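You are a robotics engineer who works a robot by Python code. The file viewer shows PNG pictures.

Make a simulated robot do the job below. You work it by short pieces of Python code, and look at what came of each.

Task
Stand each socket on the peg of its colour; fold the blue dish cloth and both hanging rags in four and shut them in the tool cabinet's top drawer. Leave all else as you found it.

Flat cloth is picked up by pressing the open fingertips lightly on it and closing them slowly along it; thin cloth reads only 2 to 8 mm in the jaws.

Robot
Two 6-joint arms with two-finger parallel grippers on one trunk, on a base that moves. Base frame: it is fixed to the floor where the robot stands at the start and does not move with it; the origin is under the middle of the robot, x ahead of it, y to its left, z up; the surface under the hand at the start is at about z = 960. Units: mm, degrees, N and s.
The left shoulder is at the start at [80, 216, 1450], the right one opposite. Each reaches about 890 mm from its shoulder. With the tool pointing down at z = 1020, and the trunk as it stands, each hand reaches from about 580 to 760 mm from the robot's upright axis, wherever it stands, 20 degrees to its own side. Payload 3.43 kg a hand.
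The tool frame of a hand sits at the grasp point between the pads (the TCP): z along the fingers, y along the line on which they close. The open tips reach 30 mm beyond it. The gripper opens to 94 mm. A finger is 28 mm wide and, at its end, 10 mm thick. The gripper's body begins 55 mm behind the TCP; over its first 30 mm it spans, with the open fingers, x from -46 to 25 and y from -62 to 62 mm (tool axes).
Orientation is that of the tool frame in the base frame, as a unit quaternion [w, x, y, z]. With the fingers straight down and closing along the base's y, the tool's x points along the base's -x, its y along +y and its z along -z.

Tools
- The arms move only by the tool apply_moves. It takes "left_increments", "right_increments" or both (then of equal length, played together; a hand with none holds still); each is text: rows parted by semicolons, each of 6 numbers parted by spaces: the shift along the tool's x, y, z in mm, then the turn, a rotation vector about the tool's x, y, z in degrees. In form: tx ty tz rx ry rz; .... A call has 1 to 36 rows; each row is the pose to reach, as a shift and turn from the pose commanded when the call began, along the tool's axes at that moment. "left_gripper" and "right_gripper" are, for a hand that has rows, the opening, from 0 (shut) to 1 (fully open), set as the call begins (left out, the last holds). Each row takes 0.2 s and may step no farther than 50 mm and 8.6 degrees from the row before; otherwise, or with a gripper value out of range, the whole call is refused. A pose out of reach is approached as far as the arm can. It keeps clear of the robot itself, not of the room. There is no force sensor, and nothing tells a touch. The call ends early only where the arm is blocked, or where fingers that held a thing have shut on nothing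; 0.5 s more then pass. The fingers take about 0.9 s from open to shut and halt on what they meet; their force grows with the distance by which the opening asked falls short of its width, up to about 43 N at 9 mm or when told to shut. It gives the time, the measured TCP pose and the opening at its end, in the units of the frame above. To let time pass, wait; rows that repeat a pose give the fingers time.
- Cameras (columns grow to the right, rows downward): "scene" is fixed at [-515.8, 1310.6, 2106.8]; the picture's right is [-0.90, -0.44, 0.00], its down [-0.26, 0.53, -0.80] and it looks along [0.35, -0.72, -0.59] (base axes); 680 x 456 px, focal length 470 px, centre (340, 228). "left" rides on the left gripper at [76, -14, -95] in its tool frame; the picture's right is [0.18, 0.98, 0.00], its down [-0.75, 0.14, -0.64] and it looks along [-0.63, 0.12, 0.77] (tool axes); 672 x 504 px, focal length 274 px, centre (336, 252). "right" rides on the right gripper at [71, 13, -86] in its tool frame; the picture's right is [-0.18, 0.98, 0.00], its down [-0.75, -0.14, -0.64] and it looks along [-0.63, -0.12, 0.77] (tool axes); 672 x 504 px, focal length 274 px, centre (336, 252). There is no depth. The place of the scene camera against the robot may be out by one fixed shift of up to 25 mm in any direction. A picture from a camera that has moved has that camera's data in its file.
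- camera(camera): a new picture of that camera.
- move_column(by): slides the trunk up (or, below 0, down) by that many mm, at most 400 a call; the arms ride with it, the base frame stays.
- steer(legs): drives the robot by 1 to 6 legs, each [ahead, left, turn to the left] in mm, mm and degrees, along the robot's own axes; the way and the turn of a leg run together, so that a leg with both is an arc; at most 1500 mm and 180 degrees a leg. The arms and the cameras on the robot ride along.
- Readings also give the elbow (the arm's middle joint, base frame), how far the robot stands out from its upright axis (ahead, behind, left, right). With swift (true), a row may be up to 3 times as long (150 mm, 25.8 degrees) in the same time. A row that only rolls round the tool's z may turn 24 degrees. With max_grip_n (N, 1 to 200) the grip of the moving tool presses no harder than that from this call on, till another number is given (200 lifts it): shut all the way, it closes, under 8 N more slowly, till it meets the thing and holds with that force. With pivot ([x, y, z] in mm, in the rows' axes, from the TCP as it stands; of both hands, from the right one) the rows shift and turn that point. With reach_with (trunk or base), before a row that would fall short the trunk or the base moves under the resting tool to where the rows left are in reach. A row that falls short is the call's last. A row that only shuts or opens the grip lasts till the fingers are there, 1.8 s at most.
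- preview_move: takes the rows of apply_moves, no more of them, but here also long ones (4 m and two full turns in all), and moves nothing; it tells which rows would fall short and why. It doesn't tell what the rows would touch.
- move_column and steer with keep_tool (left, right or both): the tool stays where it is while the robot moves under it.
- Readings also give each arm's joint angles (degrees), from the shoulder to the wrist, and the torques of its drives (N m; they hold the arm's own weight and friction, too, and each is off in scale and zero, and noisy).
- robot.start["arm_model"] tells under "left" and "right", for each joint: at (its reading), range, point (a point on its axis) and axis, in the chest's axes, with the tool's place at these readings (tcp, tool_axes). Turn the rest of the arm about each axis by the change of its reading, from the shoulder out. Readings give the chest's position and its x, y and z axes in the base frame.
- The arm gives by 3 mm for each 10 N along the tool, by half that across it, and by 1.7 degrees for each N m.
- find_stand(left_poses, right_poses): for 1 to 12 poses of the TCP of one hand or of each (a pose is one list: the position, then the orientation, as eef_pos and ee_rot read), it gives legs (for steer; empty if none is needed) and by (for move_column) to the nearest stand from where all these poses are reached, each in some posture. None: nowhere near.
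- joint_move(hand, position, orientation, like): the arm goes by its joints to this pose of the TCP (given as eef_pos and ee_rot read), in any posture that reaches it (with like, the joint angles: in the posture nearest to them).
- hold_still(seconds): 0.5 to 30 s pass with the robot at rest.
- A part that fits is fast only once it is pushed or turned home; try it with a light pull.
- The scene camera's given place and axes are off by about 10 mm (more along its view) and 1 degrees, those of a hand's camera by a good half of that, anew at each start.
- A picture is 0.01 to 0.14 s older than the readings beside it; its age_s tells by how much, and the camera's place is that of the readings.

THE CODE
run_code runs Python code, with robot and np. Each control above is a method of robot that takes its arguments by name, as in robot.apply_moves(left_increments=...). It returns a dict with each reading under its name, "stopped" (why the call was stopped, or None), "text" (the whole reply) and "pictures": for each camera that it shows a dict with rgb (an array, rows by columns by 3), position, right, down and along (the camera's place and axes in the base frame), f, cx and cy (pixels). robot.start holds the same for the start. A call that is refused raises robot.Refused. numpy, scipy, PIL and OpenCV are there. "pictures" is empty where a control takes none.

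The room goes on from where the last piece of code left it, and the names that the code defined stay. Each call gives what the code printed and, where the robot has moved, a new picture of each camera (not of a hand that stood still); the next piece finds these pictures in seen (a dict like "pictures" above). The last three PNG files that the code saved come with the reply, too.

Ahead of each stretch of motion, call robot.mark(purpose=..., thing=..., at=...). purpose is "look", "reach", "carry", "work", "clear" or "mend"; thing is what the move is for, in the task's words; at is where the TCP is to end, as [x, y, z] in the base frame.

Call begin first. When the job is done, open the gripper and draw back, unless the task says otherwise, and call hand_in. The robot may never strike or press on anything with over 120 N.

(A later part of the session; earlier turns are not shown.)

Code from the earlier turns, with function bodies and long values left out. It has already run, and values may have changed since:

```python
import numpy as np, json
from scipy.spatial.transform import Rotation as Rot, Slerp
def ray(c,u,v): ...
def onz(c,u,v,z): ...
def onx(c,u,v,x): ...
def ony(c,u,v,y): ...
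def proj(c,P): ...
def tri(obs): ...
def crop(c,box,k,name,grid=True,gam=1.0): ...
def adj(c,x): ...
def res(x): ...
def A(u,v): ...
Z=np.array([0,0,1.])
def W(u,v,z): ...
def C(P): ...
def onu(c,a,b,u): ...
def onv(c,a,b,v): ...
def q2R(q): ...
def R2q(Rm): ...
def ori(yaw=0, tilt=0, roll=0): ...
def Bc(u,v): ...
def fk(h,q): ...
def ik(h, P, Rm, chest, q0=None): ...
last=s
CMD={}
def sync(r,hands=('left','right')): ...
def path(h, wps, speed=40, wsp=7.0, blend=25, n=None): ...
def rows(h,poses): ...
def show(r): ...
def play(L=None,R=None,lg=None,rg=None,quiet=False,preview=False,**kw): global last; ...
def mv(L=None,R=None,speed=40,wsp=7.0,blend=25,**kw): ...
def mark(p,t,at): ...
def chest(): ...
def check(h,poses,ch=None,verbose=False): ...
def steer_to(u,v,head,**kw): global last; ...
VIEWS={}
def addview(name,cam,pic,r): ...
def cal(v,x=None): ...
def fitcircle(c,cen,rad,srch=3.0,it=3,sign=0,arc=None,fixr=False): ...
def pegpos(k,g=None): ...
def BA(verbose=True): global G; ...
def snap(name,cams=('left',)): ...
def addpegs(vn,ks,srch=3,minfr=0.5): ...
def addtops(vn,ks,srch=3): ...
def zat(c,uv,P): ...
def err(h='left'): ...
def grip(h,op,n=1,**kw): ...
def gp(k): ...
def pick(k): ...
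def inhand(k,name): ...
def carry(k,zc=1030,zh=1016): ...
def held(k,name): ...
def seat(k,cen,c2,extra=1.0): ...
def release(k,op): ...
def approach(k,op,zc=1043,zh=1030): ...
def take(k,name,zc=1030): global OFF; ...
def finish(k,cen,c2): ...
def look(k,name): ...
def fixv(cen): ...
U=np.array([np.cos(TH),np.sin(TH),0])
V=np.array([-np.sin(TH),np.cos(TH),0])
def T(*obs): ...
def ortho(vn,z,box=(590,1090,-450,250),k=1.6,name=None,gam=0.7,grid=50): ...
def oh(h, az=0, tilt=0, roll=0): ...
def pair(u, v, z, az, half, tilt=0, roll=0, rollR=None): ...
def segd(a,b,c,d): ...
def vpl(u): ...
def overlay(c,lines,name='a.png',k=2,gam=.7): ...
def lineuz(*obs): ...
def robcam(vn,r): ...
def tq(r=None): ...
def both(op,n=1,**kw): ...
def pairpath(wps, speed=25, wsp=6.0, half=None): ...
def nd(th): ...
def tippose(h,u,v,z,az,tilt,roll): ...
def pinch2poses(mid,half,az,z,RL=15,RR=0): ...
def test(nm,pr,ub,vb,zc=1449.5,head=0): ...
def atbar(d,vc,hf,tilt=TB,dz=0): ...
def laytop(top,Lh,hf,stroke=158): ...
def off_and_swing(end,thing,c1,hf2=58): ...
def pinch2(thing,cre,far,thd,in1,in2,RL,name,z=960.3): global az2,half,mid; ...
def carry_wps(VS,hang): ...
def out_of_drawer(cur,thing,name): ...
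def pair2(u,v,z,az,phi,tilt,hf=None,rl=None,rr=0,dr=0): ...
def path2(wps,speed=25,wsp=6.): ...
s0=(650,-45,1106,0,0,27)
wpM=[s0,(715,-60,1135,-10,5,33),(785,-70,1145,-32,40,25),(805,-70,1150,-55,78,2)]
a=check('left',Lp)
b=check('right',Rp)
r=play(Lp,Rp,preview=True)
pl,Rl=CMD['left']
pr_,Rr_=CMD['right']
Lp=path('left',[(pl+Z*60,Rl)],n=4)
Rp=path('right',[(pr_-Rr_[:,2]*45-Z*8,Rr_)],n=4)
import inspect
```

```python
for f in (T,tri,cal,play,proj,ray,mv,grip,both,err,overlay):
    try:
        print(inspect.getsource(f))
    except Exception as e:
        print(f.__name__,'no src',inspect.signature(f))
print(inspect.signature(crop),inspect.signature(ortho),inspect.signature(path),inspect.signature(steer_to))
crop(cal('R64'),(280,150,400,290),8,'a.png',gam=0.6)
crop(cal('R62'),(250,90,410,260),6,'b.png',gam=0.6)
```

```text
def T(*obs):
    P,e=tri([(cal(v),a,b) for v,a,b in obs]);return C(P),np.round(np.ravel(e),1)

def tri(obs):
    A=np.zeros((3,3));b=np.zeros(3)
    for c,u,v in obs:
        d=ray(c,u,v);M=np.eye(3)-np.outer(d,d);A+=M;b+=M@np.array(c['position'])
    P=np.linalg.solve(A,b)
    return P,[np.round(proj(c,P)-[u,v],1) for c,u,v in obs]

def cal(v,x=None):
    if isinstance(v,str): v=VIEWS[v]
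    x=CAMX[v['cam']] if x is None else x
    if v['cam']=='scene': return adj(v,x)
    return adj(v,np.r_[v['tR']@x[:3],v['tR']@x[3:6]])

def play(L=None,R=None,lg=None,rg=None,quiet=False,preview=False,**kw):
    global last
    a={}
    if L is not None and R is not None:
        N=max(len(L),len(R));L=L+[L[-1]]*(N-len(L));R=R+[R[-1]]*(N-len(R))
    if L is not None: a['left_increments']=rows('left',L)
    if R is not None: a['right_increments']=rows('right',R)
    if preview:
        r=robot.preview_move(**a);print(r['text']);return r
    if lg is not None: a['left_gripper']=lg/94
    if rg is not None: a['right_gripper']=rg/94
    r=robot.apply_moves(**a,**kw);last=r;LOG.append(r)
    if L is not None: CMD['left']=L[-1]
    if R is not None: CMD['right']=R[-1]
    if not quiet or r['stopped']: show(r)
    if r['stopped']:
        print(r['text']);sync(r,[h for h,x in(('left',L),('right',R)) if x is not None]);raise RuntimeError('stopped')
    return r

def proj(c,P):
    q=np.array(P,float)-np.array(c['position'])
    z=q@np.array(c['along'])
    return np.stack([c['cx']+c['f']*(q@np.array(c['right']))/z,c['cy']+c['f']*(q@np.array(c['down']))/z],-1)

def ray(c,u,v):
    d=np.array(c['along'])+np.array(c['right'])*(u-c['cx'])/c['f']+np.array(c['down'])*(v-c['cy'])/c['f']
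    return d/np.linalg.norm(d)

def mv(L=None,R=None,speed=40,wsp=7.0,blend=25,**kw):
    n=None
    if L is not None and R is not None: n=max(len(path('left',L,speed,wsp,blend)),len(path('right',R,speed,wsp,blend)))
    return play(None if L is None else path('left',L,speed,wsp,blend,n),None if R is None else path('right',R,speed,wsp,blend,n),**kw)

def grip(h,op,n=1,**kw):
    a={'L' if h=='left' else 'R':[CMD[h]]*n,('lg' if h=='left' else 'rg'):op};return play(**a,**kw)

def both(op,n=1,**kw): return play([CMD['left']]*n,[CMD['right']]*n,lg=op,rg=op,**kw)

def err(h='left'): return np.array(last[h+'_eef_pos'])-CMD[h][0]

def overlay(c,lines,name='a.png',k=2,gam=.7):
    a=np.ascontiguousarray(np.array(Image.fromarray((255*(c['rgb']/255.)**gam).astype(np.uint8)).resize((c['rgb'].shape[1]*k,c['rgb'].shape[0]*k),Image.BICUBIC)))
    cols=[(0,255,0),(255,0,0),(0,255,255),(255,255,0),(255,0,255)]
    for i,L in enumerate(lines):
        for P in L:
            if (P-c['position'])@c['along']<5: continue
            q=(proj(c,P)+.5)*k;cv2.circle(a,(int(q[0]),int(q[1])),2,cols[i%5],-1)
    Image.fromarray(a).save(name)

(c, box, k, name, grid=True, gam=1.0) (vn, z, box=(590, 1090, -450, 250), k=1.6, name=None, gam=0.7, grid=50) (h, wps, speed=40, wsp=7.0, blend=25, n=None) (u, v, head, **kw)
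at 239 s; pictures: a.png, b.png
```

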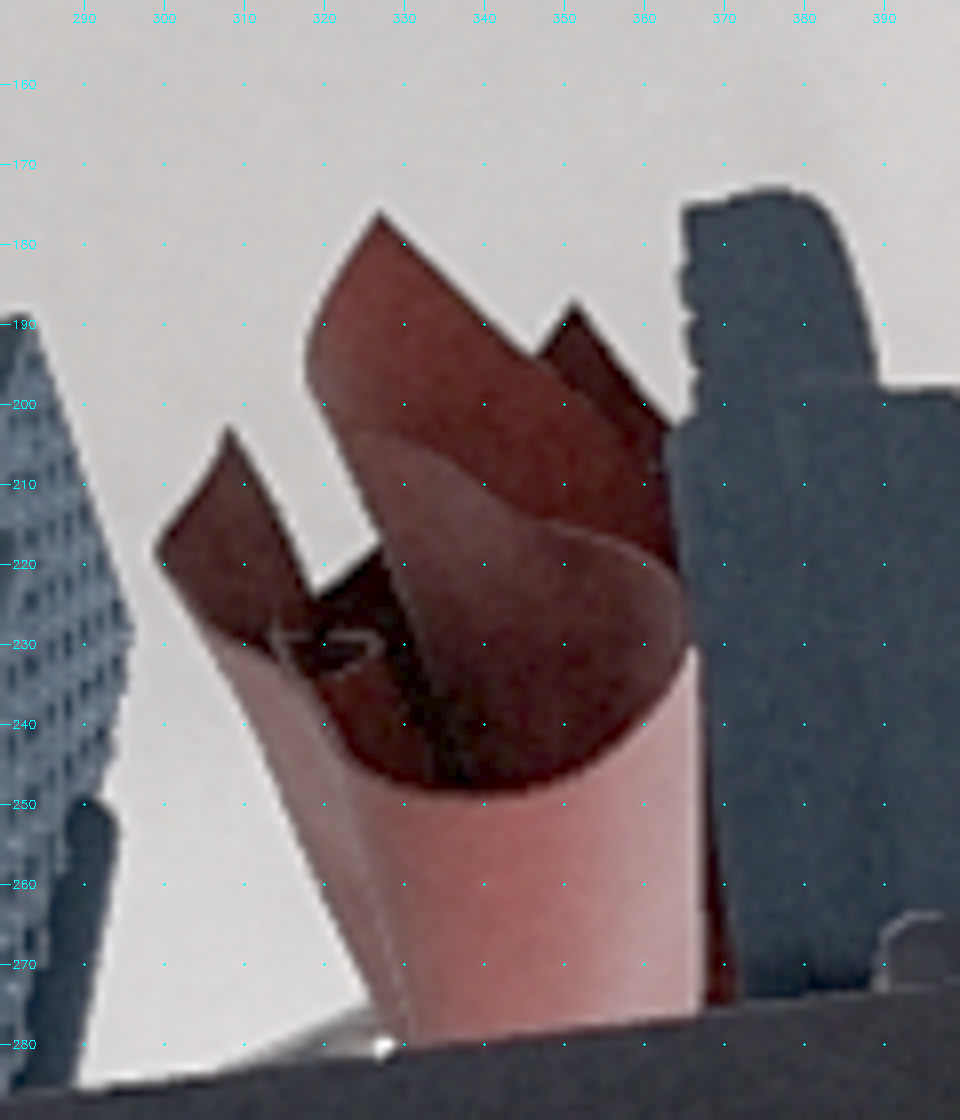

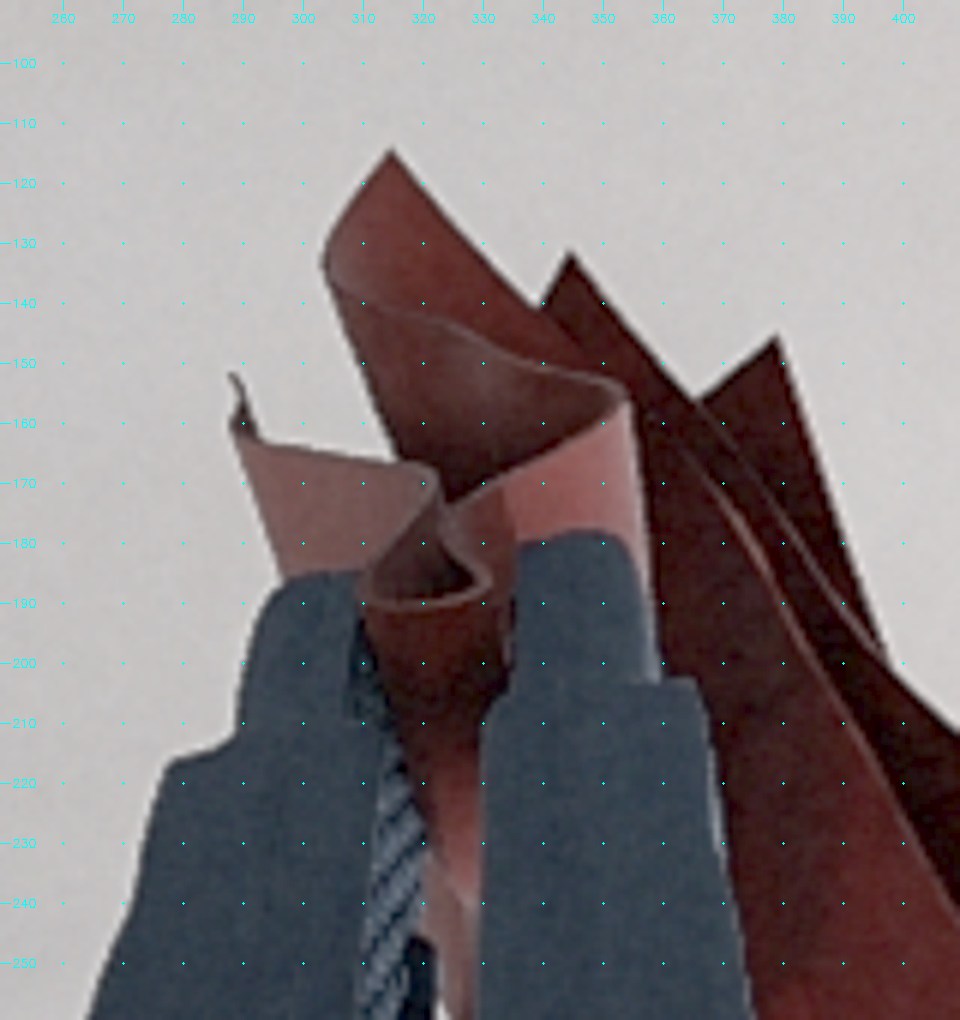

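```python
for nm,px in (('A',(327,176)),('B',(308,203)),('I',(351,187))):
    for s in ((151.3,174),(154.3,174),(146.5,167),(160,165)):
        print(nm,s,T(('R64',*px),('S64',*s)))
l62=VIEWS['L62'];l64=VIEWS['L64']
dP=np.array(l64['position'])-np.array(l62['position']);print(dP, np.array(l64['along'])-np.array(l62['along']))
c62=dict(cal('R62'));c62['position']=np.array(c62['position'])+dP
for nm,a,b in (('A',(327,176),(314.5,114)),('B',(308,203),(288,152)),('I',(351,187),(344.5,131))):
    P,e=tri([(cal('R64'),*a),(c62,*b)]);print(nm,C(P),e,proj(cal('S64'),P))
print(C(cal('R64')['position']),C(c62['position']))
for h in ('left','right'): print(h,C(CMD[h][0]),[np.round([x@U,x@V,x[2]],2) for x in CMD[h][1].T],last[h+'_joint angles'])
crop(cal('S64'),(130,125,190,185),16,'b.png',gam=0.6)
```

```text
A (151.3, 174) (array([ 874. ,  -41.8, 1111.1]), array([-0.4,  1. , -0. ,  0.3]))
A (154.3, 174) (array([ 864.1,  -46.9, 1109.1]), array([-0.5,  1.5, -0. ,  0.4]))
A (146.5, 167) (array([ 891.2,  -40.6, 1126.3]), array([-4.4, 13. , -0.1,  3.6]))
A (160, 165) (array([ 847.2,  -65.5, 1121.1]), array([-7.2, 21.9, -0.2,  5.1]))
B (151.3, 174) (array([ 878.3,  -57.3, 1119.9]), array([  4.9, -13.9,   0.6,  -3.6]))
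B (154.3, 174) (array([ 868.3,  -61.8, 1117.6]), array([  4.8, -13.5,   0.5,  -3.3]))
B (146.5, 167) (array([ 897.5,  -56.9, 1136. ]), array([ 0.8, -2.3,  0.1, -0.6]))
B (160, 165) (array([ 853.2,  -78.9, 1129.4]), array([-2.1,  6.4, -0.2,  1.5]))
I (151.3, 174) (array([ 859.9,  -23.7, 1124.5]), array([-0.1,  0.3, -0. ,  0.1]))
I (154.3, 174) (array([ 850.7,  -29.4, 1122. ]), array([-0.3,  0.7, -0. ,  0.2]))
I (146.5, 167) (array([ 876.1,  -21.3, 1140.4]), array([-4.3, 11.8, -0.1,  3.4]))
I (160, 165) (array([ 835.1,  -49. , 1133. ]), array([-7.3, 20.5, -0.2,  4.9]))
[ 0.3  0.5 59.8] [ 0. -0.  0.]
A [ 877.3  -37.2 1111.2] [array([ 2.1, -0.3]), array([-2.7,  0.5])] [149.9 174.7]
B [ 888.3  -60.7 1135.3] [array([ 1. , -0.3]), array([-1.3,  0.5])] [149.2 166.4]
I [ 868.4  -16.8 1127.2] [array([ 1.4, -0.1]), array([-1.8,  0.2])] [148.2 174.1]
[ 621.8 -165.2 1051. ] [ 660.5 -142.4 1109.2]
left [ 791.7  -78.1 1275.8] [array([0.4, 0.3, 0.9]), array([ 0.6, -0.8,  0. ]), array([ 0.7,  0.5, -0.5])] [-35.5, 37.0, 0.0, 96.3, -55.4, -95.0, -136.9]
right [ 734.4 -116.2 1105.9] [array([-0.2, -0.1, -1. ]), array([-0.6,  0.8, -0. ]), array([ 0.8,  0.5, -0.2])] [-15.4, -0.4, 0.0, 108.2, 30.9, -34.3, -30.3]
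at 239 s; pictures: b.png
```

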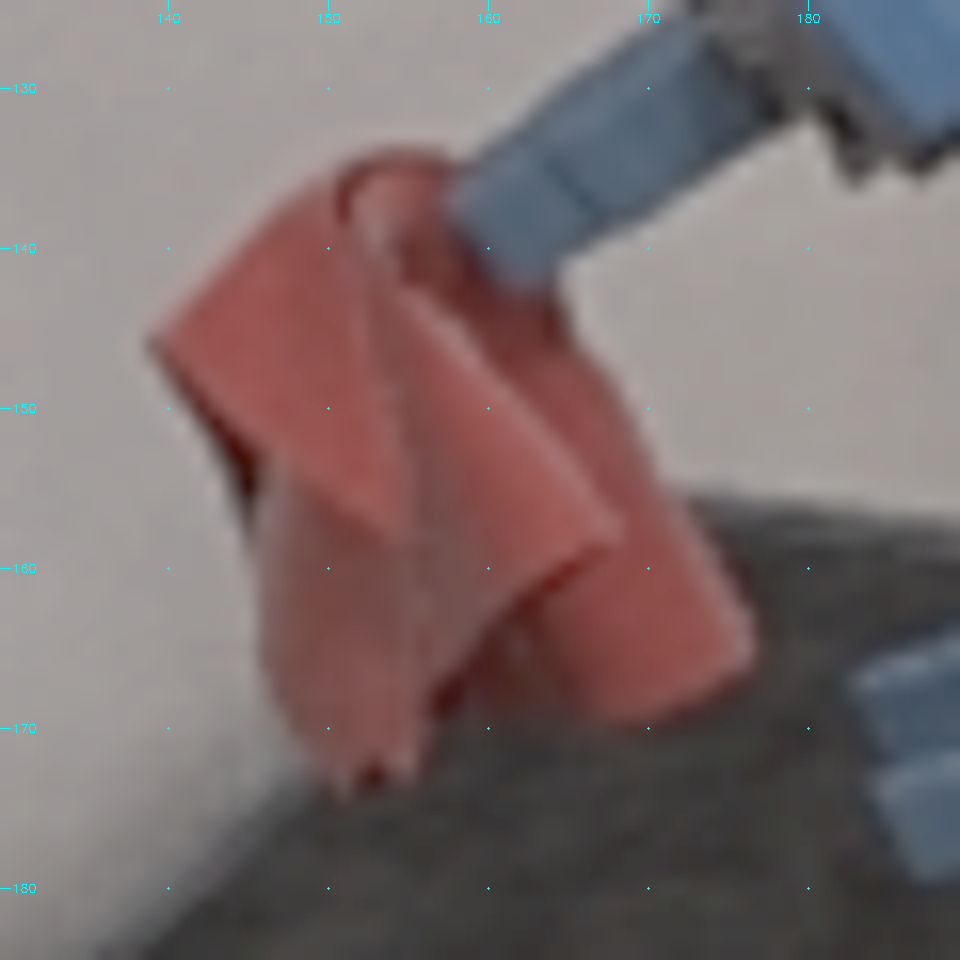

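```python
import time
def hz(az,up,roll=0):
    a,b=np.radians([az,up]);z=np.cos(b)*(np.cos(a)*U+np.sin(a)*V)+np.sin(b)*Z
    x=-(Z-(Z@z)*z);x/=np.linalg.norm(x)
    return np.stack([x,np.cross(z,x),z],1)@Rot.from_euler('z',roll,degrees=True).as_matrix()
def Rz(a): return Rot.from_euler('z',a,degrees=True).as_matrix()
p0,R0=CMD['left'];tip0=p0+30*R0[:,2];print(C(tip0))
tip1=W(795,-80,1311)
N=15
Lp=[]
for k in range(1,N+1):
    s=k/N;s=0.5*s+0.5*(3*s*s-2*s**3);sz=min(1,2*s)
    Rm=Rz(-90*s)@R0;tp=tip0+(tip1-tip0)*np.array([s,s,sz]);Lp.append((tp-30*Rm[:,2],Rm))
Rr=hz(50,18)
Aexp=tip1+Rz(-90)@(W(868,-44,1110)-tip0);print('A',C(Aexp))
pre=Aexp+Z*8-18*Rr[:,2]-60*Rr[:,2];print(C(pre))
Rp=path('right',[(W(735,-165,1112),hz(42,2)),(pre,Rr)],n=N)
check('left',Lp);check('right',Rp)
ub,vb=C(last['chest position'])[:2]
for k in (3,7,11,14): test(str(k),{'left':Lp[k],'right':Rp[k]},ub,vb)
test('g',{'left':Lp[-1],'right':(pre+60*Rr[:,2],Rr)},ub,vb)
r=play(Lp,Rp,preview=True)
```

```text
[ 814.   -63.7 1261.7]
A [ 814.7 -134.  1159.3]
[ 767.  -190.8 1143.2]
left n 15 worst 107.6 min [ -34.9   30.5    0.    99.5  -52.7 -103.3 -172. ] max [  -6.2   38.1    0.   121.9   39.7  -89.2 -140.1]
right n 15 worst 0.0 min [-13.2  -1.1   0.   84.3  39.3 -54.2 -99. ] max [  3.4   9.1   0.  107.3 109.8 -33.7 -38.2]
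3 | l e0 q[-31, 32, 111, -38, -90, -155] | r e0 q[-8, -1, 105, 61, -35, -59] | arms 249 rods 128 wrists [[608, -114, 1394], [574, -269, 1125]]
7 | l e20 q[-21, 31, 121, -5, -90, -172] | r e0 q[-2, 1, 99, 84, -41, -79] | arms 311 rods 137 wrists [[602, -24, 1420], [590, -305, 1104]]
11 | l e80 q[-10, 35, 120, 26, -98, -172] | r e0 q[2, 5, 91, 100, -48, -92] | arms 344 rods 155 wrists [[627, 43, 1445], [617, -327, 1089]]
14 | l e108 q[-6, 38, 117, 40, -103, -172] | r e0 q[3, 9, 84, 110, -54, -99] | arms 359 rods 175 wrists [[645, 70, 1461], [642, -340, 1080]]
g | l e108 q[-6, 38, 117, 40, -103, -172] | r e0 q[-3, 15, 80, 110, -48, -100] | arms 314 rods 196 wrists [[645, 70, 1461], [678, -297, 1098]]
left hand would fall short: row 8, 9, 10, 11, 12, 13, 14, 15 (row 8: joint 6 at its end (1 is at the shoulder); short by 5.0 mm and 7.0 degrees; another posture of the arm reaches the last pose; with reach_with the robot looks for a place from which the rows are in reach)
at 239 s; pictures: scene
```

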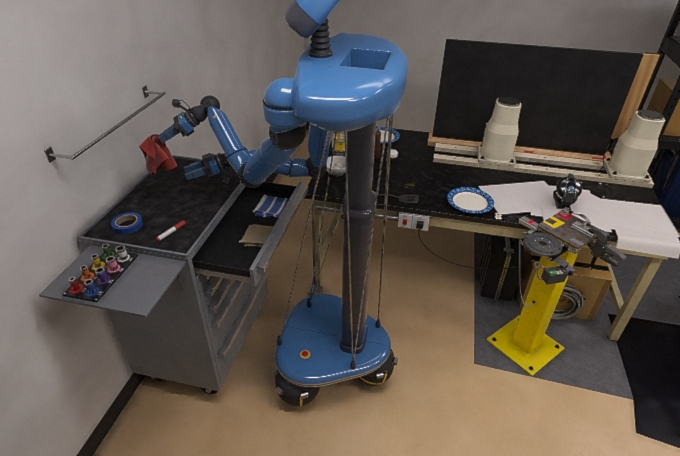

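```python
for lp in ((232,250),(240,258),(252,260)):
    print(lp,T(('L64',*lp),('S64',168,158)))
print('E2',T(('L64',310,112),('S64',139,146)))
P,e=tri([(cal('R64'),317.5,195),(c62,303.5,133)]);print('F1',C(P),e)
P,e=tri([(cal('R64'),299,218),(c62,288,161)]);print('FB',C(P),e)
P,e=tri([(c62,379,146),(cal('S64'),154,158)]);print('J',C(P),e)
A=W(868,-44,1110)
cR=cal('R64')
for nm,px in (('F1',(317.5,195)),('long',(346,194)),('long2',(363,215))):
    d=ray(cR,*px)
    print(nm,[np.round(C(cR['position']+t*d)-C(A)).tolist() for t in (250,265,280,295,310)])
print(np.linalg.norm(A-cR['position']))
```

```text
(232, 250) (array([ 766.6,  -16.7, 1213.8]), array([-1.4,  4.6, -0.9, -0.1]))
(240, 258) (array([ 768.3,  -22.4, 1210.1]), array([-0.5,  1.8, -0.4, -0. ]))
(252, 260) (array([ 772.9,  -28.4, 1206.4]), array([-0.6,  2.3, -0.5, -0. ]))
E2 (array([ 864.2,   -0.4, 1260.4]), array([-0.7,  1.6, -0.3, -0.2]))
F1 [ 858.3  -59.  1121.6] [array([ 3.2, -0.6]), array([-4.3,  0.7])]
FB [ 851.4  -81.2 1135.8] [array([ 6.9, -0.9]), array([-9.4,  1. ])]
J [ 834.2  -24.9 1165.4] [array([-14.5,  39.9]), array([1. , 7.7])]
F1 [[-25.0, -25.0, 7.0], [-12.0, -19.0, 11.0], [2.0, -13.0, 15.0], [15.0, -8.0, 18.0], [28.0, -2.0, 22.0]]
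long [[-37.0, -3.0, 10.0], [-25.0, 4.0, 14.0], [-12.0, 11.0, 18.0], [1.0, 18.0, 22.0], [13.0, 26.0, 27.0]]
long2 [[-49.0, 4.0, 30.0], [-37.0, 12.0, 35.0], [-25.0, 20.0, 40.0], [-14.0, 27.0, 46.0], [-2.0, 35.0, 51.0]]
280.7074418396337
at 239 s; pictures: none, as the robot has not moved
```

```python
for dv,rot,azr in ((0,0,0),(-50,0,0),(-50,0,5),(-50,8,10),(0,10,10),(-90,0,0)):
    tip1=tip0+Z*50+V*dv;Rm=Rz(rot)@R0
    Aexp=tip1+Rz(rot)@(A-tip0);Rr=hz(azr,18);g=Aexp+Z*8-18*Rr[:,2]
    test(str((dv,rot,azr)),{'left':(tip1-30*Rm[:,2],Rm),'right':(g,Rr)},ub,vb)
    test('   pre',{'left':(tip1-30*Rm[:,2],Rm),'right':(g-60*Rr[:,2],Rr)},ub,vb)
check('left',[CMD['left']],verbose=True);check('right',[CMD['right']],verbose=True)
```

```text
(0, 0, 0) | l e0 q[-35, 42, 98, -56, -98, -142] | r e0 q[-33, 25, 64, -122, -37, 116] | arms 140 rods 196 wrists [[640, -176, 1422], [656, -44, 1099]]
   pre | l e0 q[-35, 42, 98, -56, -98, -142] | r e0 q[-36, 17, 74, -118, -40, 112] | arms 144 rods 149 wrists [[640, -176, 1422], [599, -44, 1081]]
(-50, 0, 0) | l e0 q[-40, 45, 90, -58, -98, -137] | r e0 q[-28, 21, 72, 58, 31, -63] | arms 162 rods 182 wrists [[640, -226, 1422], [656, -94, 1099]]
   pre | l e0 q[-40, 45, 90, -58, -98, -137] | r e0 q[-31, 12, 80, 61, 34, -67] | arms 167 rods 140 wrists [[640, -226, 1422], [599, -94, 1081]]
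(-50, 0, 5) | l e0 q[-40, 45, 90, -58, -98, -137] | r e0 q[-25, 19, 74, 52, 25, -55] | arms 171 rods 179 wrists [[640, -226, 1422], [657, -113, 1099]]
   pre | l e0 q[-40, 45, 90, -58, -98, -137] | r e0 q[-28, 10, 83, 55, 27, -60] | arms 178 rods 138 wrists [[640, -226, 1422], [600, -117, 1081]]
(-50, 8, 10) | l e0 q[-40, 49, 82, -63, -102, -130] | r e0 q[-24, 18, 75, 43, 20, -45] | arms 180 rods 177 wrists [[657, -249, 1422], [656, -124, 1099]]
   pre | l e0 q[-40, 49, 82, -63, -102, -130] | r e0 q[-26, 9, 84, 47, 21, -50] | arms 191 rods 137 wrists [[657, -249, 1422], [600, -133, 1081]]
(0, 10, 10) | l e0 q[-36, 46, 89, -63, -102, -134] | r e0 q[-30, 22, 69, 48, 26, -52] | arms 157 rods 186 wrists [[662, -205, 1422], [655, -72, 1099]]
   pre | l e0 q[-36, 46, 89, -63, -102, -134] | r e0 q[-32, 13, 79, 53, 27, -57] | arms 167 rods 142 wrists [[662, -205, 1422], [599, -82, 1081]]
(-90, 0, 0) | l e0 q[-43, 49, 82, -60, -98, -132] | r e0 q[-23, 18, 76, 56, 27, -61] | arms 181 rods 176 wrists [[640, -266, 1422], [656, -134, 1099]]
   pre | l e0 q[-43, 49, 82, -60, -98, -132] | r e0 q[-26, 9, 85, 59, 29, -64] | arms 188 rods 137 wrists [[640, -266, 1422], [599, -134, 1081]]
[ 791.7  -78.1 1275.8] [ -35.4   36.8    0.    96.4  -55.3  -94.7 -136.7] 0.0 elbow [ 430.1  -27.6 1181.7] wrist [ 639.7 -176.3 1372. ]
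left n 1 worst 0.0 min [ -35.4   36.8    0.    96.4  -55.3  -94.7 -136.7] max [ -35.4   36.8    0.    96.4  -55.3  -94.7 -136.7]
[ 734.4 -116.2 1105.9] [-15.1  -0.3   0.  108.   31.9 -34.5 -31.4] 0.0 elbow [ 263.3 -307.1 1087.2] wrist [ 566.2 -225.3 1148.6]
right n 1 worst 0.0 min [-15.1  -0.3   0.  108.   31.9 -34.5 -31.4] max [-15.1  -0.3   0.  108.   31.9 -34.5 -31.4]
at 239 s; pictures: none, as the robot has not moved
```

```python
tip1=tip0+Z*50-V*60;Rm=Rz(5)@R0
Aexp=tip1+Rz(5)@(A-tip0);Rr=hz(6,18);g=Aexp+Z*8-18*Rr[:,2];pre=g-55*Rr[:,2];print(C(Aexp),C(pre))
Lp=path('left',[(tip1-30*Rm[:,2],Rm)],n=5);Rp=path('right',[(pre,Rr)],n=7)
check('left',Lp);check('right',Rp)
r=play(Lp,Rp,preview=True);assert 'every row' in r['text']
mark('mend','red rag',pre);play(Lp,Rp)
snap('65',('left','right','scene'))
crop(cal('R65'),(240,120,420,300),5,'a.png',gam=0.6)
crop(cal('S65'),(125,100,205,185),11,'b.png',gam=0.6)
print(proj(cal('R65'),Aexp),proj(cal('S65'),Aexp))
```

```text
[ 866.1  -99.4 1160. ] [ 797.  -106.6 1145.4]
left n 5 worst 0.0 min [ -41.    39.     0.    83.1  -61.8 -100.6 -135.8] max [ -36.6   48.6    0.    94.1  -56.7  -96.  -131.4]
right n 7 worst 0.0 min [ -26.8   -0.1    0.    83.5 -126.8  -26.6  -28. ] max [-16.9  10.1   0.  106.1  27.6  -7.  122.9]
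every row is in reach
l uvz [ 792.9 -141.8 1326.2] err [-0.2 -1.8  0.4] [ 0.1 -0.   0.2] open 3.4 q [-41.3, 48.9, 0.0, 82.7, -62.1, -100.8, -131.2]
r uvz [ 797.1 -106.3 1145.3] err [ 0.   0.3 -0.1] [-0.2 -0.3 -0.3] open 43.7 q [-26.9, 10.1, 0.0, 83.3, -126.9, -25.5, 122.7]
t 242.0 stopped None chest [ 149.6 -100.5 1449.6] 12.9
[328.3 165.9] [157.9 157.1]
at 243 s; pictures: scene, right, left, a.png, b.png
```

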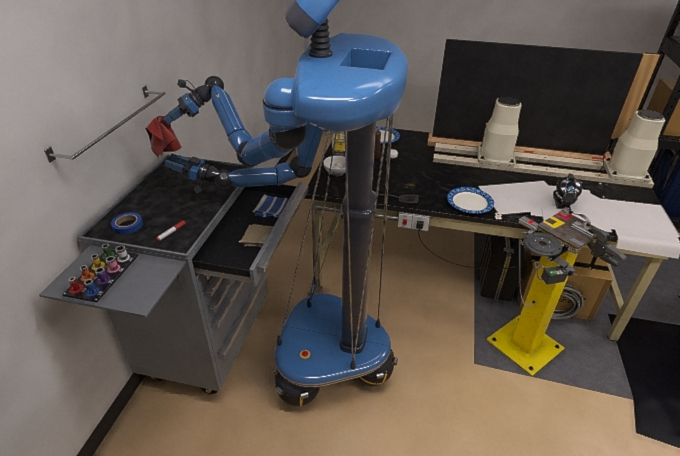

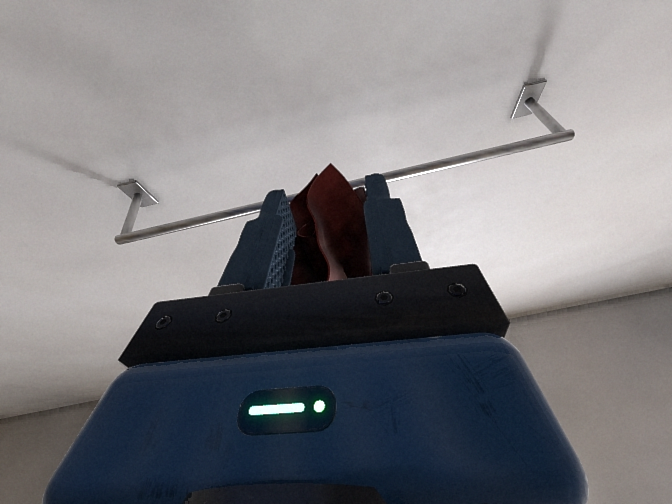

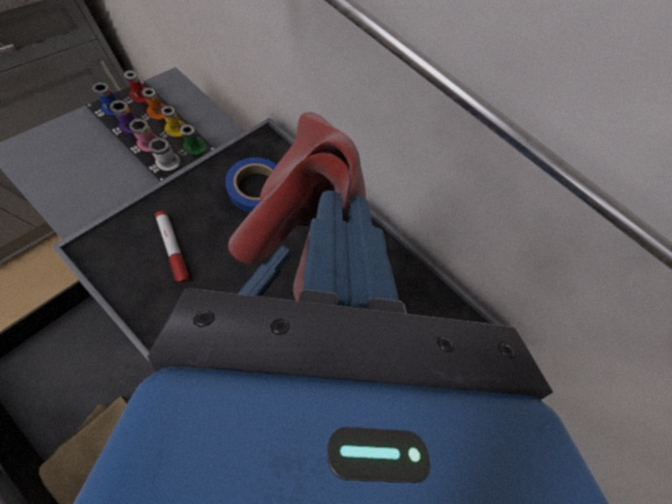

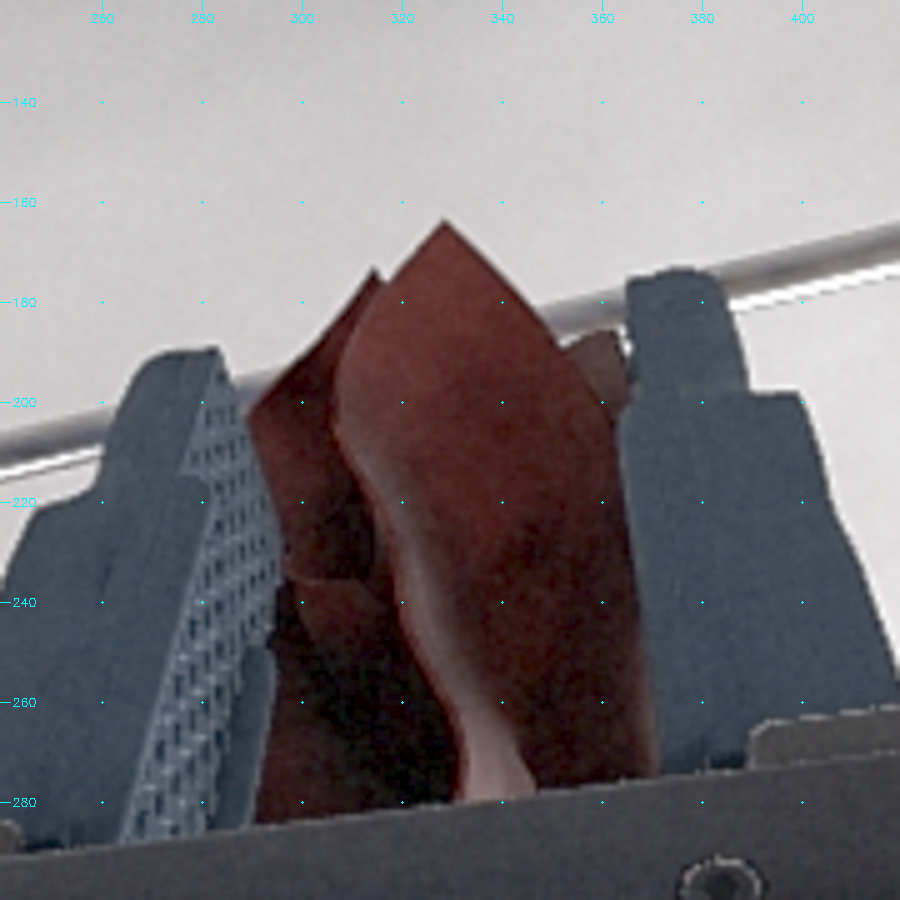

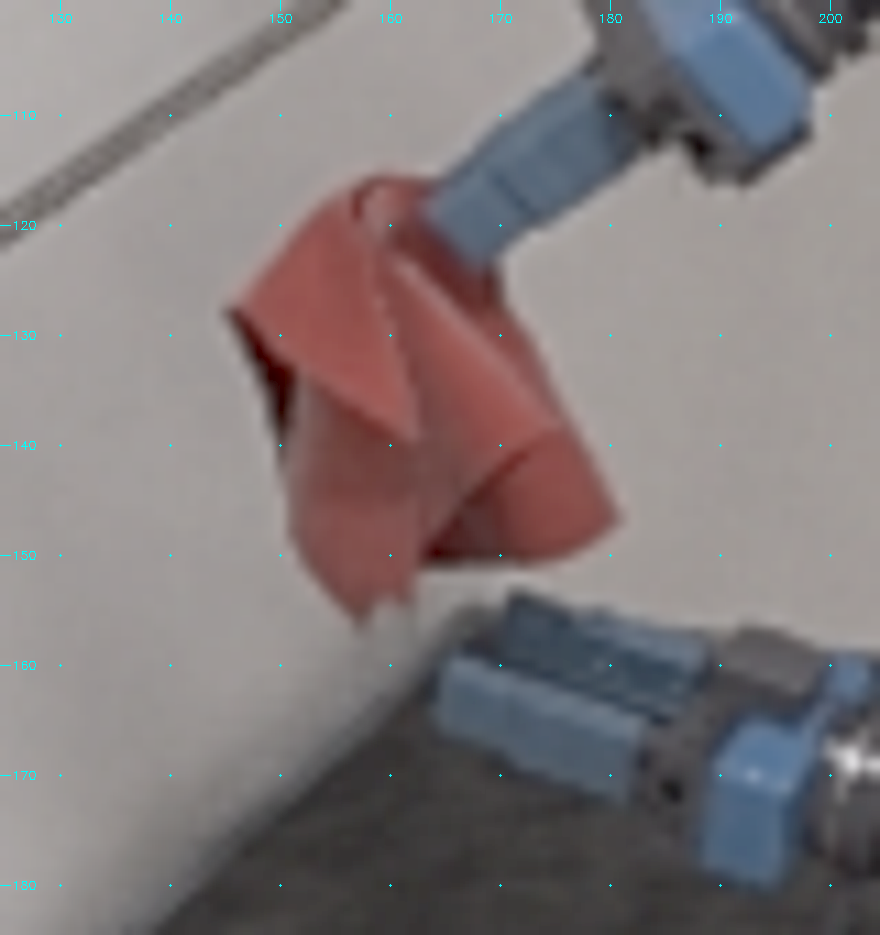

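```python
def moved(cv,va,vb):
    # camera cv carried along with the rigid motion of a hand from view va to view vb
    a,b=cal(va),cal(vb);Ra=np.stack([a['right'],a['down'],a['along']],1);Rb=np.stack([b['right'],b['down'],b['along']],1);Q=Rb@Ra.T
    c=dict(cv);c['position']=np.array(b['position'])+Q@(np.array(cv['position'])-a['position'])
    for k in('right','down','along'): c[k]=Q@np.array(cv[k])
    return c
c64=moved(cal('R64'),'L64','L65');cR=cal('R65')
pc,Rc=CMD['right']
out={}
for nm,a,b in (('A',(327,176),(328.4,163.3)),('B',(308,203),(314.3,173)),('I',(351,187),(363,186)),('F1',(317.5,195),(307,196)),('FB',(299,218),(289,201))):
    P,e=tri([(c64,*a),(cR,*b)]);out[nm]=P;print(nm,C(P),e,proj(cal('S65'),P),'tool',np.round(Rc.T@(P-pc),1))
print(T(('R65',328.4,163.3),('S65',157.3,156.7)),T(('R65',363,186),('S65',161.5,154.5)))
print(proj(cal('S65'),np.array([pc+Rc@[s*14,y,30] for s in(-1,1) for y in (-27,27)])))
```

```text
A [ 867.8  -99.  1159.3] [array([ 0., -0.]), array([-0., -0.])] [157.5 157.3] tool [ 8.8  0.2 72. ]
B [ 894.4 -112.6 1187.6] [array([-0., -0.]), array([0., 0.])] [151.8 148.7] tool [-10.3 -16.1 104.5]
I [ 856.4  -79.4 1174.9] [array([0.6, 0.3]), array([-0.7, -0.7])] [156.6 156.4] tool [-8.8 20.9 68. ]
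F1 [ 856.3 -118.9 1171.6] [array([1.1, 0.6]), array([-1.3, -1.2])] [161.9 152.6] tool [ -7.1 -18.4  62.9]
FB [ 874.3 -136.2 1192.1] [array([-0.2, -0.2]), array([0.3, 0.2])] [159.1 145.7] tool [-21.6 -37.5  84.5]
(array([ 868.9,  -99.4, 1160.8]), array([-0.5,  0.8, -0.1,  0.1])) (array([ 845.5,  -85.8, 1174. ]), array([-7.2, 11.9, -1.5,  1.7]))
[[170.8 153. ]
 [165.4 159.4]
 [170.1 158.6]
 [164.7 165. ]]
at 243 s; pictures: none, as the robot has not moved
```

```python
def curve3(c1,pts1,c2,poly2):
    poly2=np.array(poly2,float);dense=np.concatenate([np.linspace(a,b,40) for a,b in zip(poly2[:-1],poly2[1:])])
    res=[]
    for p in pts1:
        best=min(((np.abs(np.ravel(tri([(c1,*p),(c2,*q)])[1])).sum(),tuple(q)) for q in dense))
        P,e=tri([(c1,*p),(c2,*best[1])]);res.append(P);print(p,np.round(best[1]),round(best[0],1),C(P),'tool',np.round(Rc.T@(P-pc),1))
    return res
print('long');curve3(c64,[(332,181),(338,187),(346,194)],cR,[(328.4,163.3),(340,175),(351,188),(363,203)])
print('short');curve3(c64,[(323,182),(319.5,188),(317.5,195),(322,203),(330,204.5),(338,210),(346,214)],cR,[(328.4,163.3),(316,177),(309,188),(306.5,197),(307.5,207),(313,217),(318,228),(320,243),(327,255),(332,268),(332,278)])
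crop(cal('R65'),(280,150,380,290),8,'a.png',gam=0.45)
```

```text
long
(332, 181) [336. 170.] 0.0 [ 866.   -95.3 1165.1] tool [ 2.9  4.  72.4]
(338, 187) [344. 179.] 0.3 [ 863.4  -91.1 1172.1] tool [-4.5  8.6 72.5]
(346, 194) [353. 191.] 0.0 [ 858.5  -86.  1180.2] tool [-13.5  14.1  71. ]
short
(323, 182) [316. 177.] 0.3 [ 860.4 -109.  1161.8] tool [ 3.9 -8.9 64.8]
(319.5, 188) [316. 177.] 0.5 [ 868.  -109.7 1168.4] tool [ -0.2 -10.5  73.9]
(317.5, 195) [309. 188.] 0.0 [ 862.9 -116.3 1172.7] tool [ -6.  -16.5  69.7]
(322, 203) [307. 206.] 0.0 [ 851.1 -119.7 1177.7] tool [-14.5 -18.7  59.8]
(330, 204.5) [313. 216.] 0.0 [ 841.7 -117.  1178.4] tool [-18.  -15.   51.4]
(338, 210) [318. 230.] 0.0 [ 832.7 -115.1 1182.6] tool [-24.7 -12.1  44.4]
(346, 214) [321. 245.] 0.2 [ 821.3 -114.8 1184.2] tool [-29.7 -10.7  34.1]
at 243 s; pictures: a.png
```

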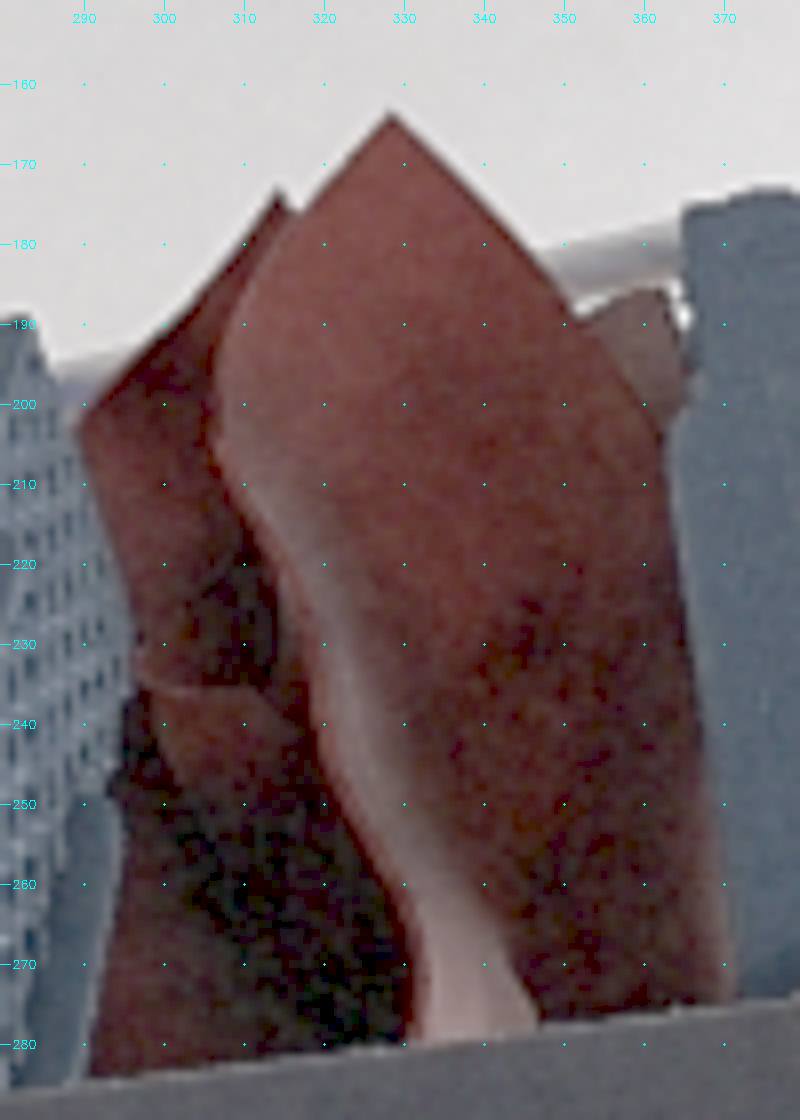

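```python
p0,R0=CMD['left'];tip0=p0+30*R0[:,2]
tip1=tip0+V*25;Q=Rz(-22);Rm=Q@R0
mvp=lambda P: tip1+Q@(P-tip0)
A2=mvp(out['A']);Rr=hz(54,18,-20);g=A2-Rr@[8,-1,16]
print('A',C(A2),'g',C(g))
for k in out: print(k,np.round(Rr.T@(mvp(out[k])-g),1))
N=8
Lp=[]
for k in range(1,7):
    s=k/6;Rk=Rz(-22*s)@R0;Lp.append((tip0+(tip1-tip0)*s-30*Rk[:,2],Rk))
Rp=path('right',[(g-58*Rr[:,2]+Rr[:,0]*4,Rr)],n=8)
for p,r_ in Rp: print(C(p+30*r_[:,2]))
check('left',Lp);check('right',Rp)
r=play(Lp,Rp,preview=True);assert 'every row' in r['text']
mark('mend','red rag',g);play(Lp,Rp,rg=36)
snap('66',('left','right','scene'))
crop(cal('R66'),(260,130,400,290),6,'a.png',gam=0.5)
print(proj(cal('R66'),A2),proj(cal('R66'),mvp(out['I'])),proj(cal('R66'),mvp(out['B'])))
```

```text
A [ 873.1  -95.9 1159.3] g [ 859.9 -107.9 1161.2]
A [ 8. -1. 16.]
B [ -9.3 -38.3  18.3]
I [-6.6 10.5 36.3]
F1 [-11.6  -1.4  -1.3]
FB [-26.1 -29.7  -6.7]
[ 828.8 -106.5 1154.4]
[ 832.  -109.4 1154. ]
[ 834.9 -112.3 1153.5]
[ 837.6 -115.4 1152.8]
[ 840.  -118.6 1152. ]
[ 842.2 -122.  1151.1]
[ 844.2 -125.5 1150.1]
[ 846.1 -129.3 1148.9]
left n 6 worst 0.0 min [ -40.4   38.2    0.    87.6  -59.5  -99.1 -152.2] max [ -35.1   46.5    0.   105.6  -43.3  -92.8 -135. ]
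right n 8 worst 108.7 min [ -23.2    9.2    0.    65.5 -164.   -19.3   54.2] max [ -0.7  21.9   0.   89.6 -66.4  56.3 158.9]
right hand would fall short: row 3, 4, 5, 6, 7, 8 (row 3: joint 4 at its end (1 is at the shoulder); short by 10.0 mm and 7.0 degrees; another posture of the arm reaches the last pose; with reach_with the robot looks for a place from which the rows are in reach)
Traceback (most recent call last):
  File "code95", line 15, in <module>
    r=play(Lp,Rp,preview=True);assert 'every row' in r['text']
                                      ^^^^^^^^^^^^^^^^^^^^^^^^
AssertionError
at 243 s; pictures: scene
```

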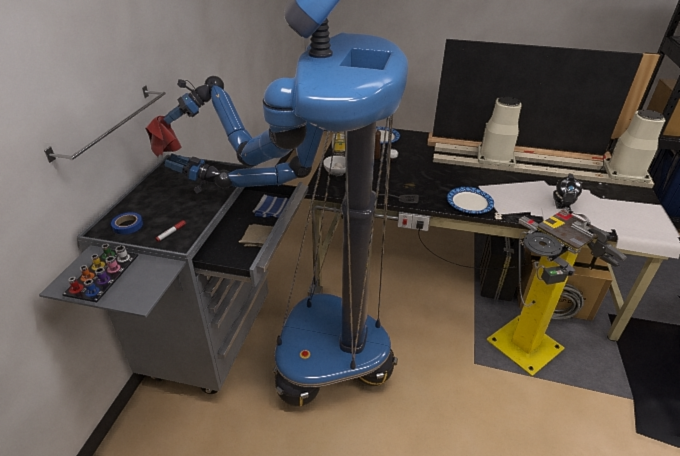

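```python
Q=Rz(-40);Rm=Q@R0;Rr=hz(12,18,-8)
A2=pc+Z*0+Rr@[8,-4,62]
tip1=A2-Q@(out['A']-tip0);print('tip1',C(tip1),C(tip0))
mvp=lambda P: tip1+Q@(P-tip0)
g=A2-Rr@[8,-4,13]
print('A',C(A2),'g',C(g))
out['L']=W(858.5,-86,1180.2)
for k in out: print(k,np.round(Rr.T@(mvp(out[k])-g),1))
Lp=[]
for k in range(1,8):
    s=k/7;Rk=Rz(-40*s)@R0;Lp.append((tip0+(tip1-tip0)*s-30*Rk[:,2],Rk))
Rp=path('right',[(pc,Rr)],n=7)
check('left',Lp);check('right',Rp+[(g,Rr)])
r=play(Lp,Rp,preview=True)
```

```text
tip1 [ 800.9  -83.2 1310. ] [ 814.  -123.7 1311.7]
A [ 858.   -98.9 1157.6] g [ 842.6  -96.9 1160.6]
A [ 8. -4. 13.]
B [-12.8 -36.6  27.1]
I [-7.  15.1 25.8]
F1 [-10.1  -9.8  -4.9]
FB [-26.8 -37.2  -1. ]
L [-12.4   8.6  23.7]
left n 7 worst 0.0 min [ -40.2   31.9    0.    90.2  -58.2  -98.4 -167.3] max [ -27.6   45.3    0.   118.7  -22.3  -91.  -137.1]
right n 8 worst 0.0 min [ -26.4    9.1    0.    77.1 -143.8  -24.1  123.5] max [ -22.9   16.7    0.    84.8 -128.4  -17.8  133.7]
every row is in reach
at 243 s; pictures: scene
```

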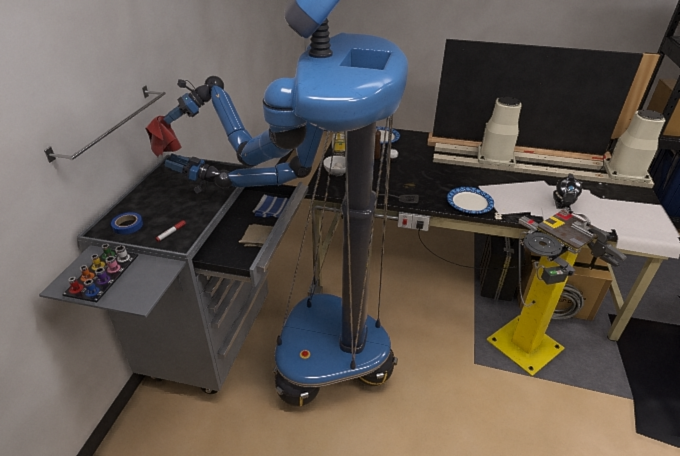

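```python
g=A2-Rr@[8,-3,19]
Rp=path('right',[(g-Rr[:,2]*32,Rr)],n=7)
mark('mend','red rag',g);play(Lp,Rp,rg=34)
snap('66',('left','right','scene'))
crop(cal('R66'),(260,130,400,290),6,'a.png',gam=0.5)
for k in out: print(k,proj(cal('R66'),mvp(out[k])))
```

```text
l uvz [ 773.8  -83.1 1324.5] err [-0.6 -0.9  0.4] [0.1 0.1 0.3] open 3.1 q [-28.0, 32.1, 0.0, 118.6, -22.9, -91.3, -167.3]
r uvz [ 808.  -104.7 1149.1] err [0.6 0.7 0.1] [ 0.2 -0.  -0.3] open 33.6 q [-23.8, 10.8, 0.0, 83.1, -140.8, -18.6, 130.6]
t 244.9 stopped None chest [ 149.8 -100.1 1449.6] 12.9
A [322.9 178.5]
B [285.5 203.6]
I [356.  186.2]
F1 [318.2 220.3]
FB [284.1 243. ]
L [347.7 196.2]
at 246 s; pictures: scene, right, left, a.png
```

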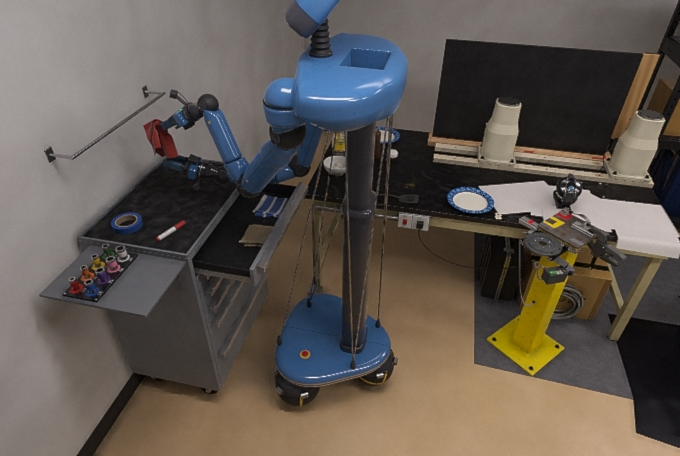

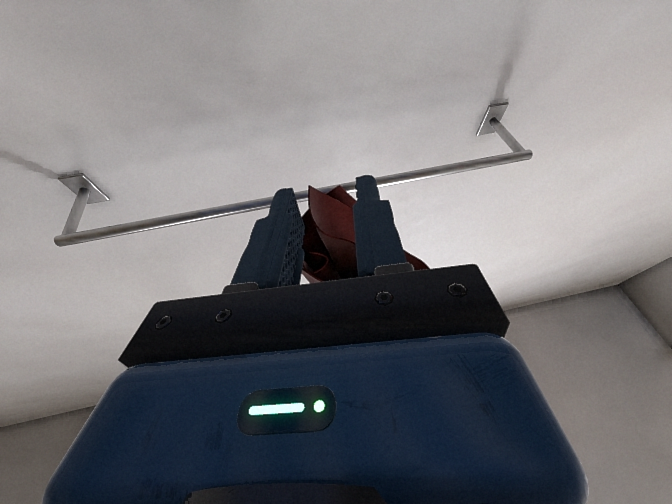

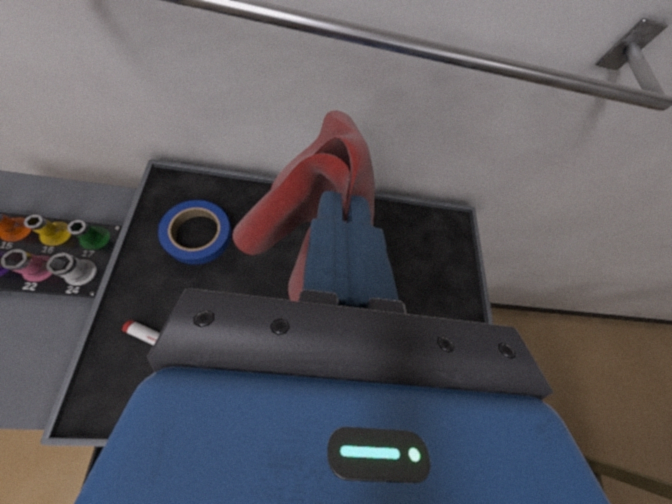

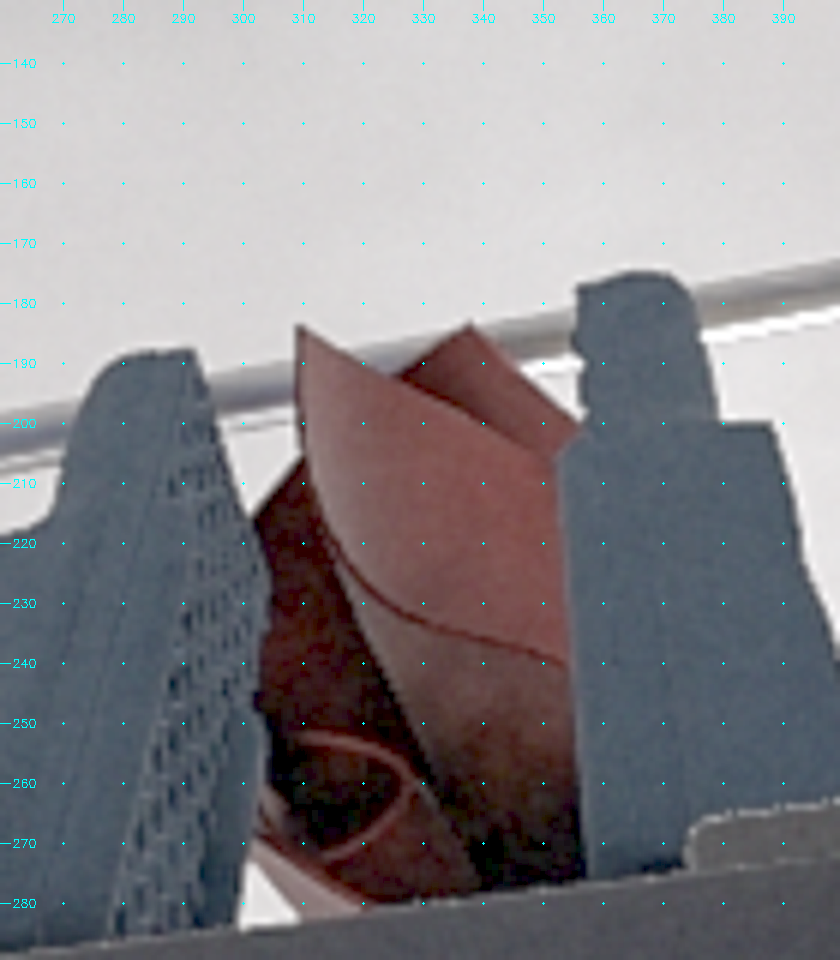

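```python
time.sleep(1.0)
snap('67',('right','scene'))
crop(cal('R67'),(260,130,400,290),6,'a.png',gam=0.5)
crop(cal('S67'),(130,105,210,185),11,'b.png',gam=0.6)
pc,Rc=CMD['right'];cR=cal('R67')
for t in (150,160,170,180,190):
    P=cR['position']+t*ray(cR,309,183.5);print(t,C(P),np.round(Rc.T@(P-pc),1),proj(cal('S67'),P),round(np.linalg.norm(P-tip1),1))
print(np.linalg.norm(A2-tip1),np.linalg.norm(A2-cR['position']))
```

```text
150 [ 839.1 -108.3 1141.5] [17.7 -7.  26.5] [166.  160.9] 174.6
160 [ 846.3 -108.1 1148.4] [13.5 -8.9 35.5] [164.  159.2] 169.7
170 [ 853.5 -107.8 1155.3] [  9.4 -10.7  44.4] [162.  157.5] 165.3
180 [ 860.8 -107.5 1162.2] [  5.2 -12.5  53.3] [160.  155.9] 161.3
190 [ 868.  -107.2 1169.1] [  1.1 -14.4  62.2] [158.  154.2] 157.9
163.49263650259232 175.29980187729063
at 246 s; pictures: a.png, b.png
```

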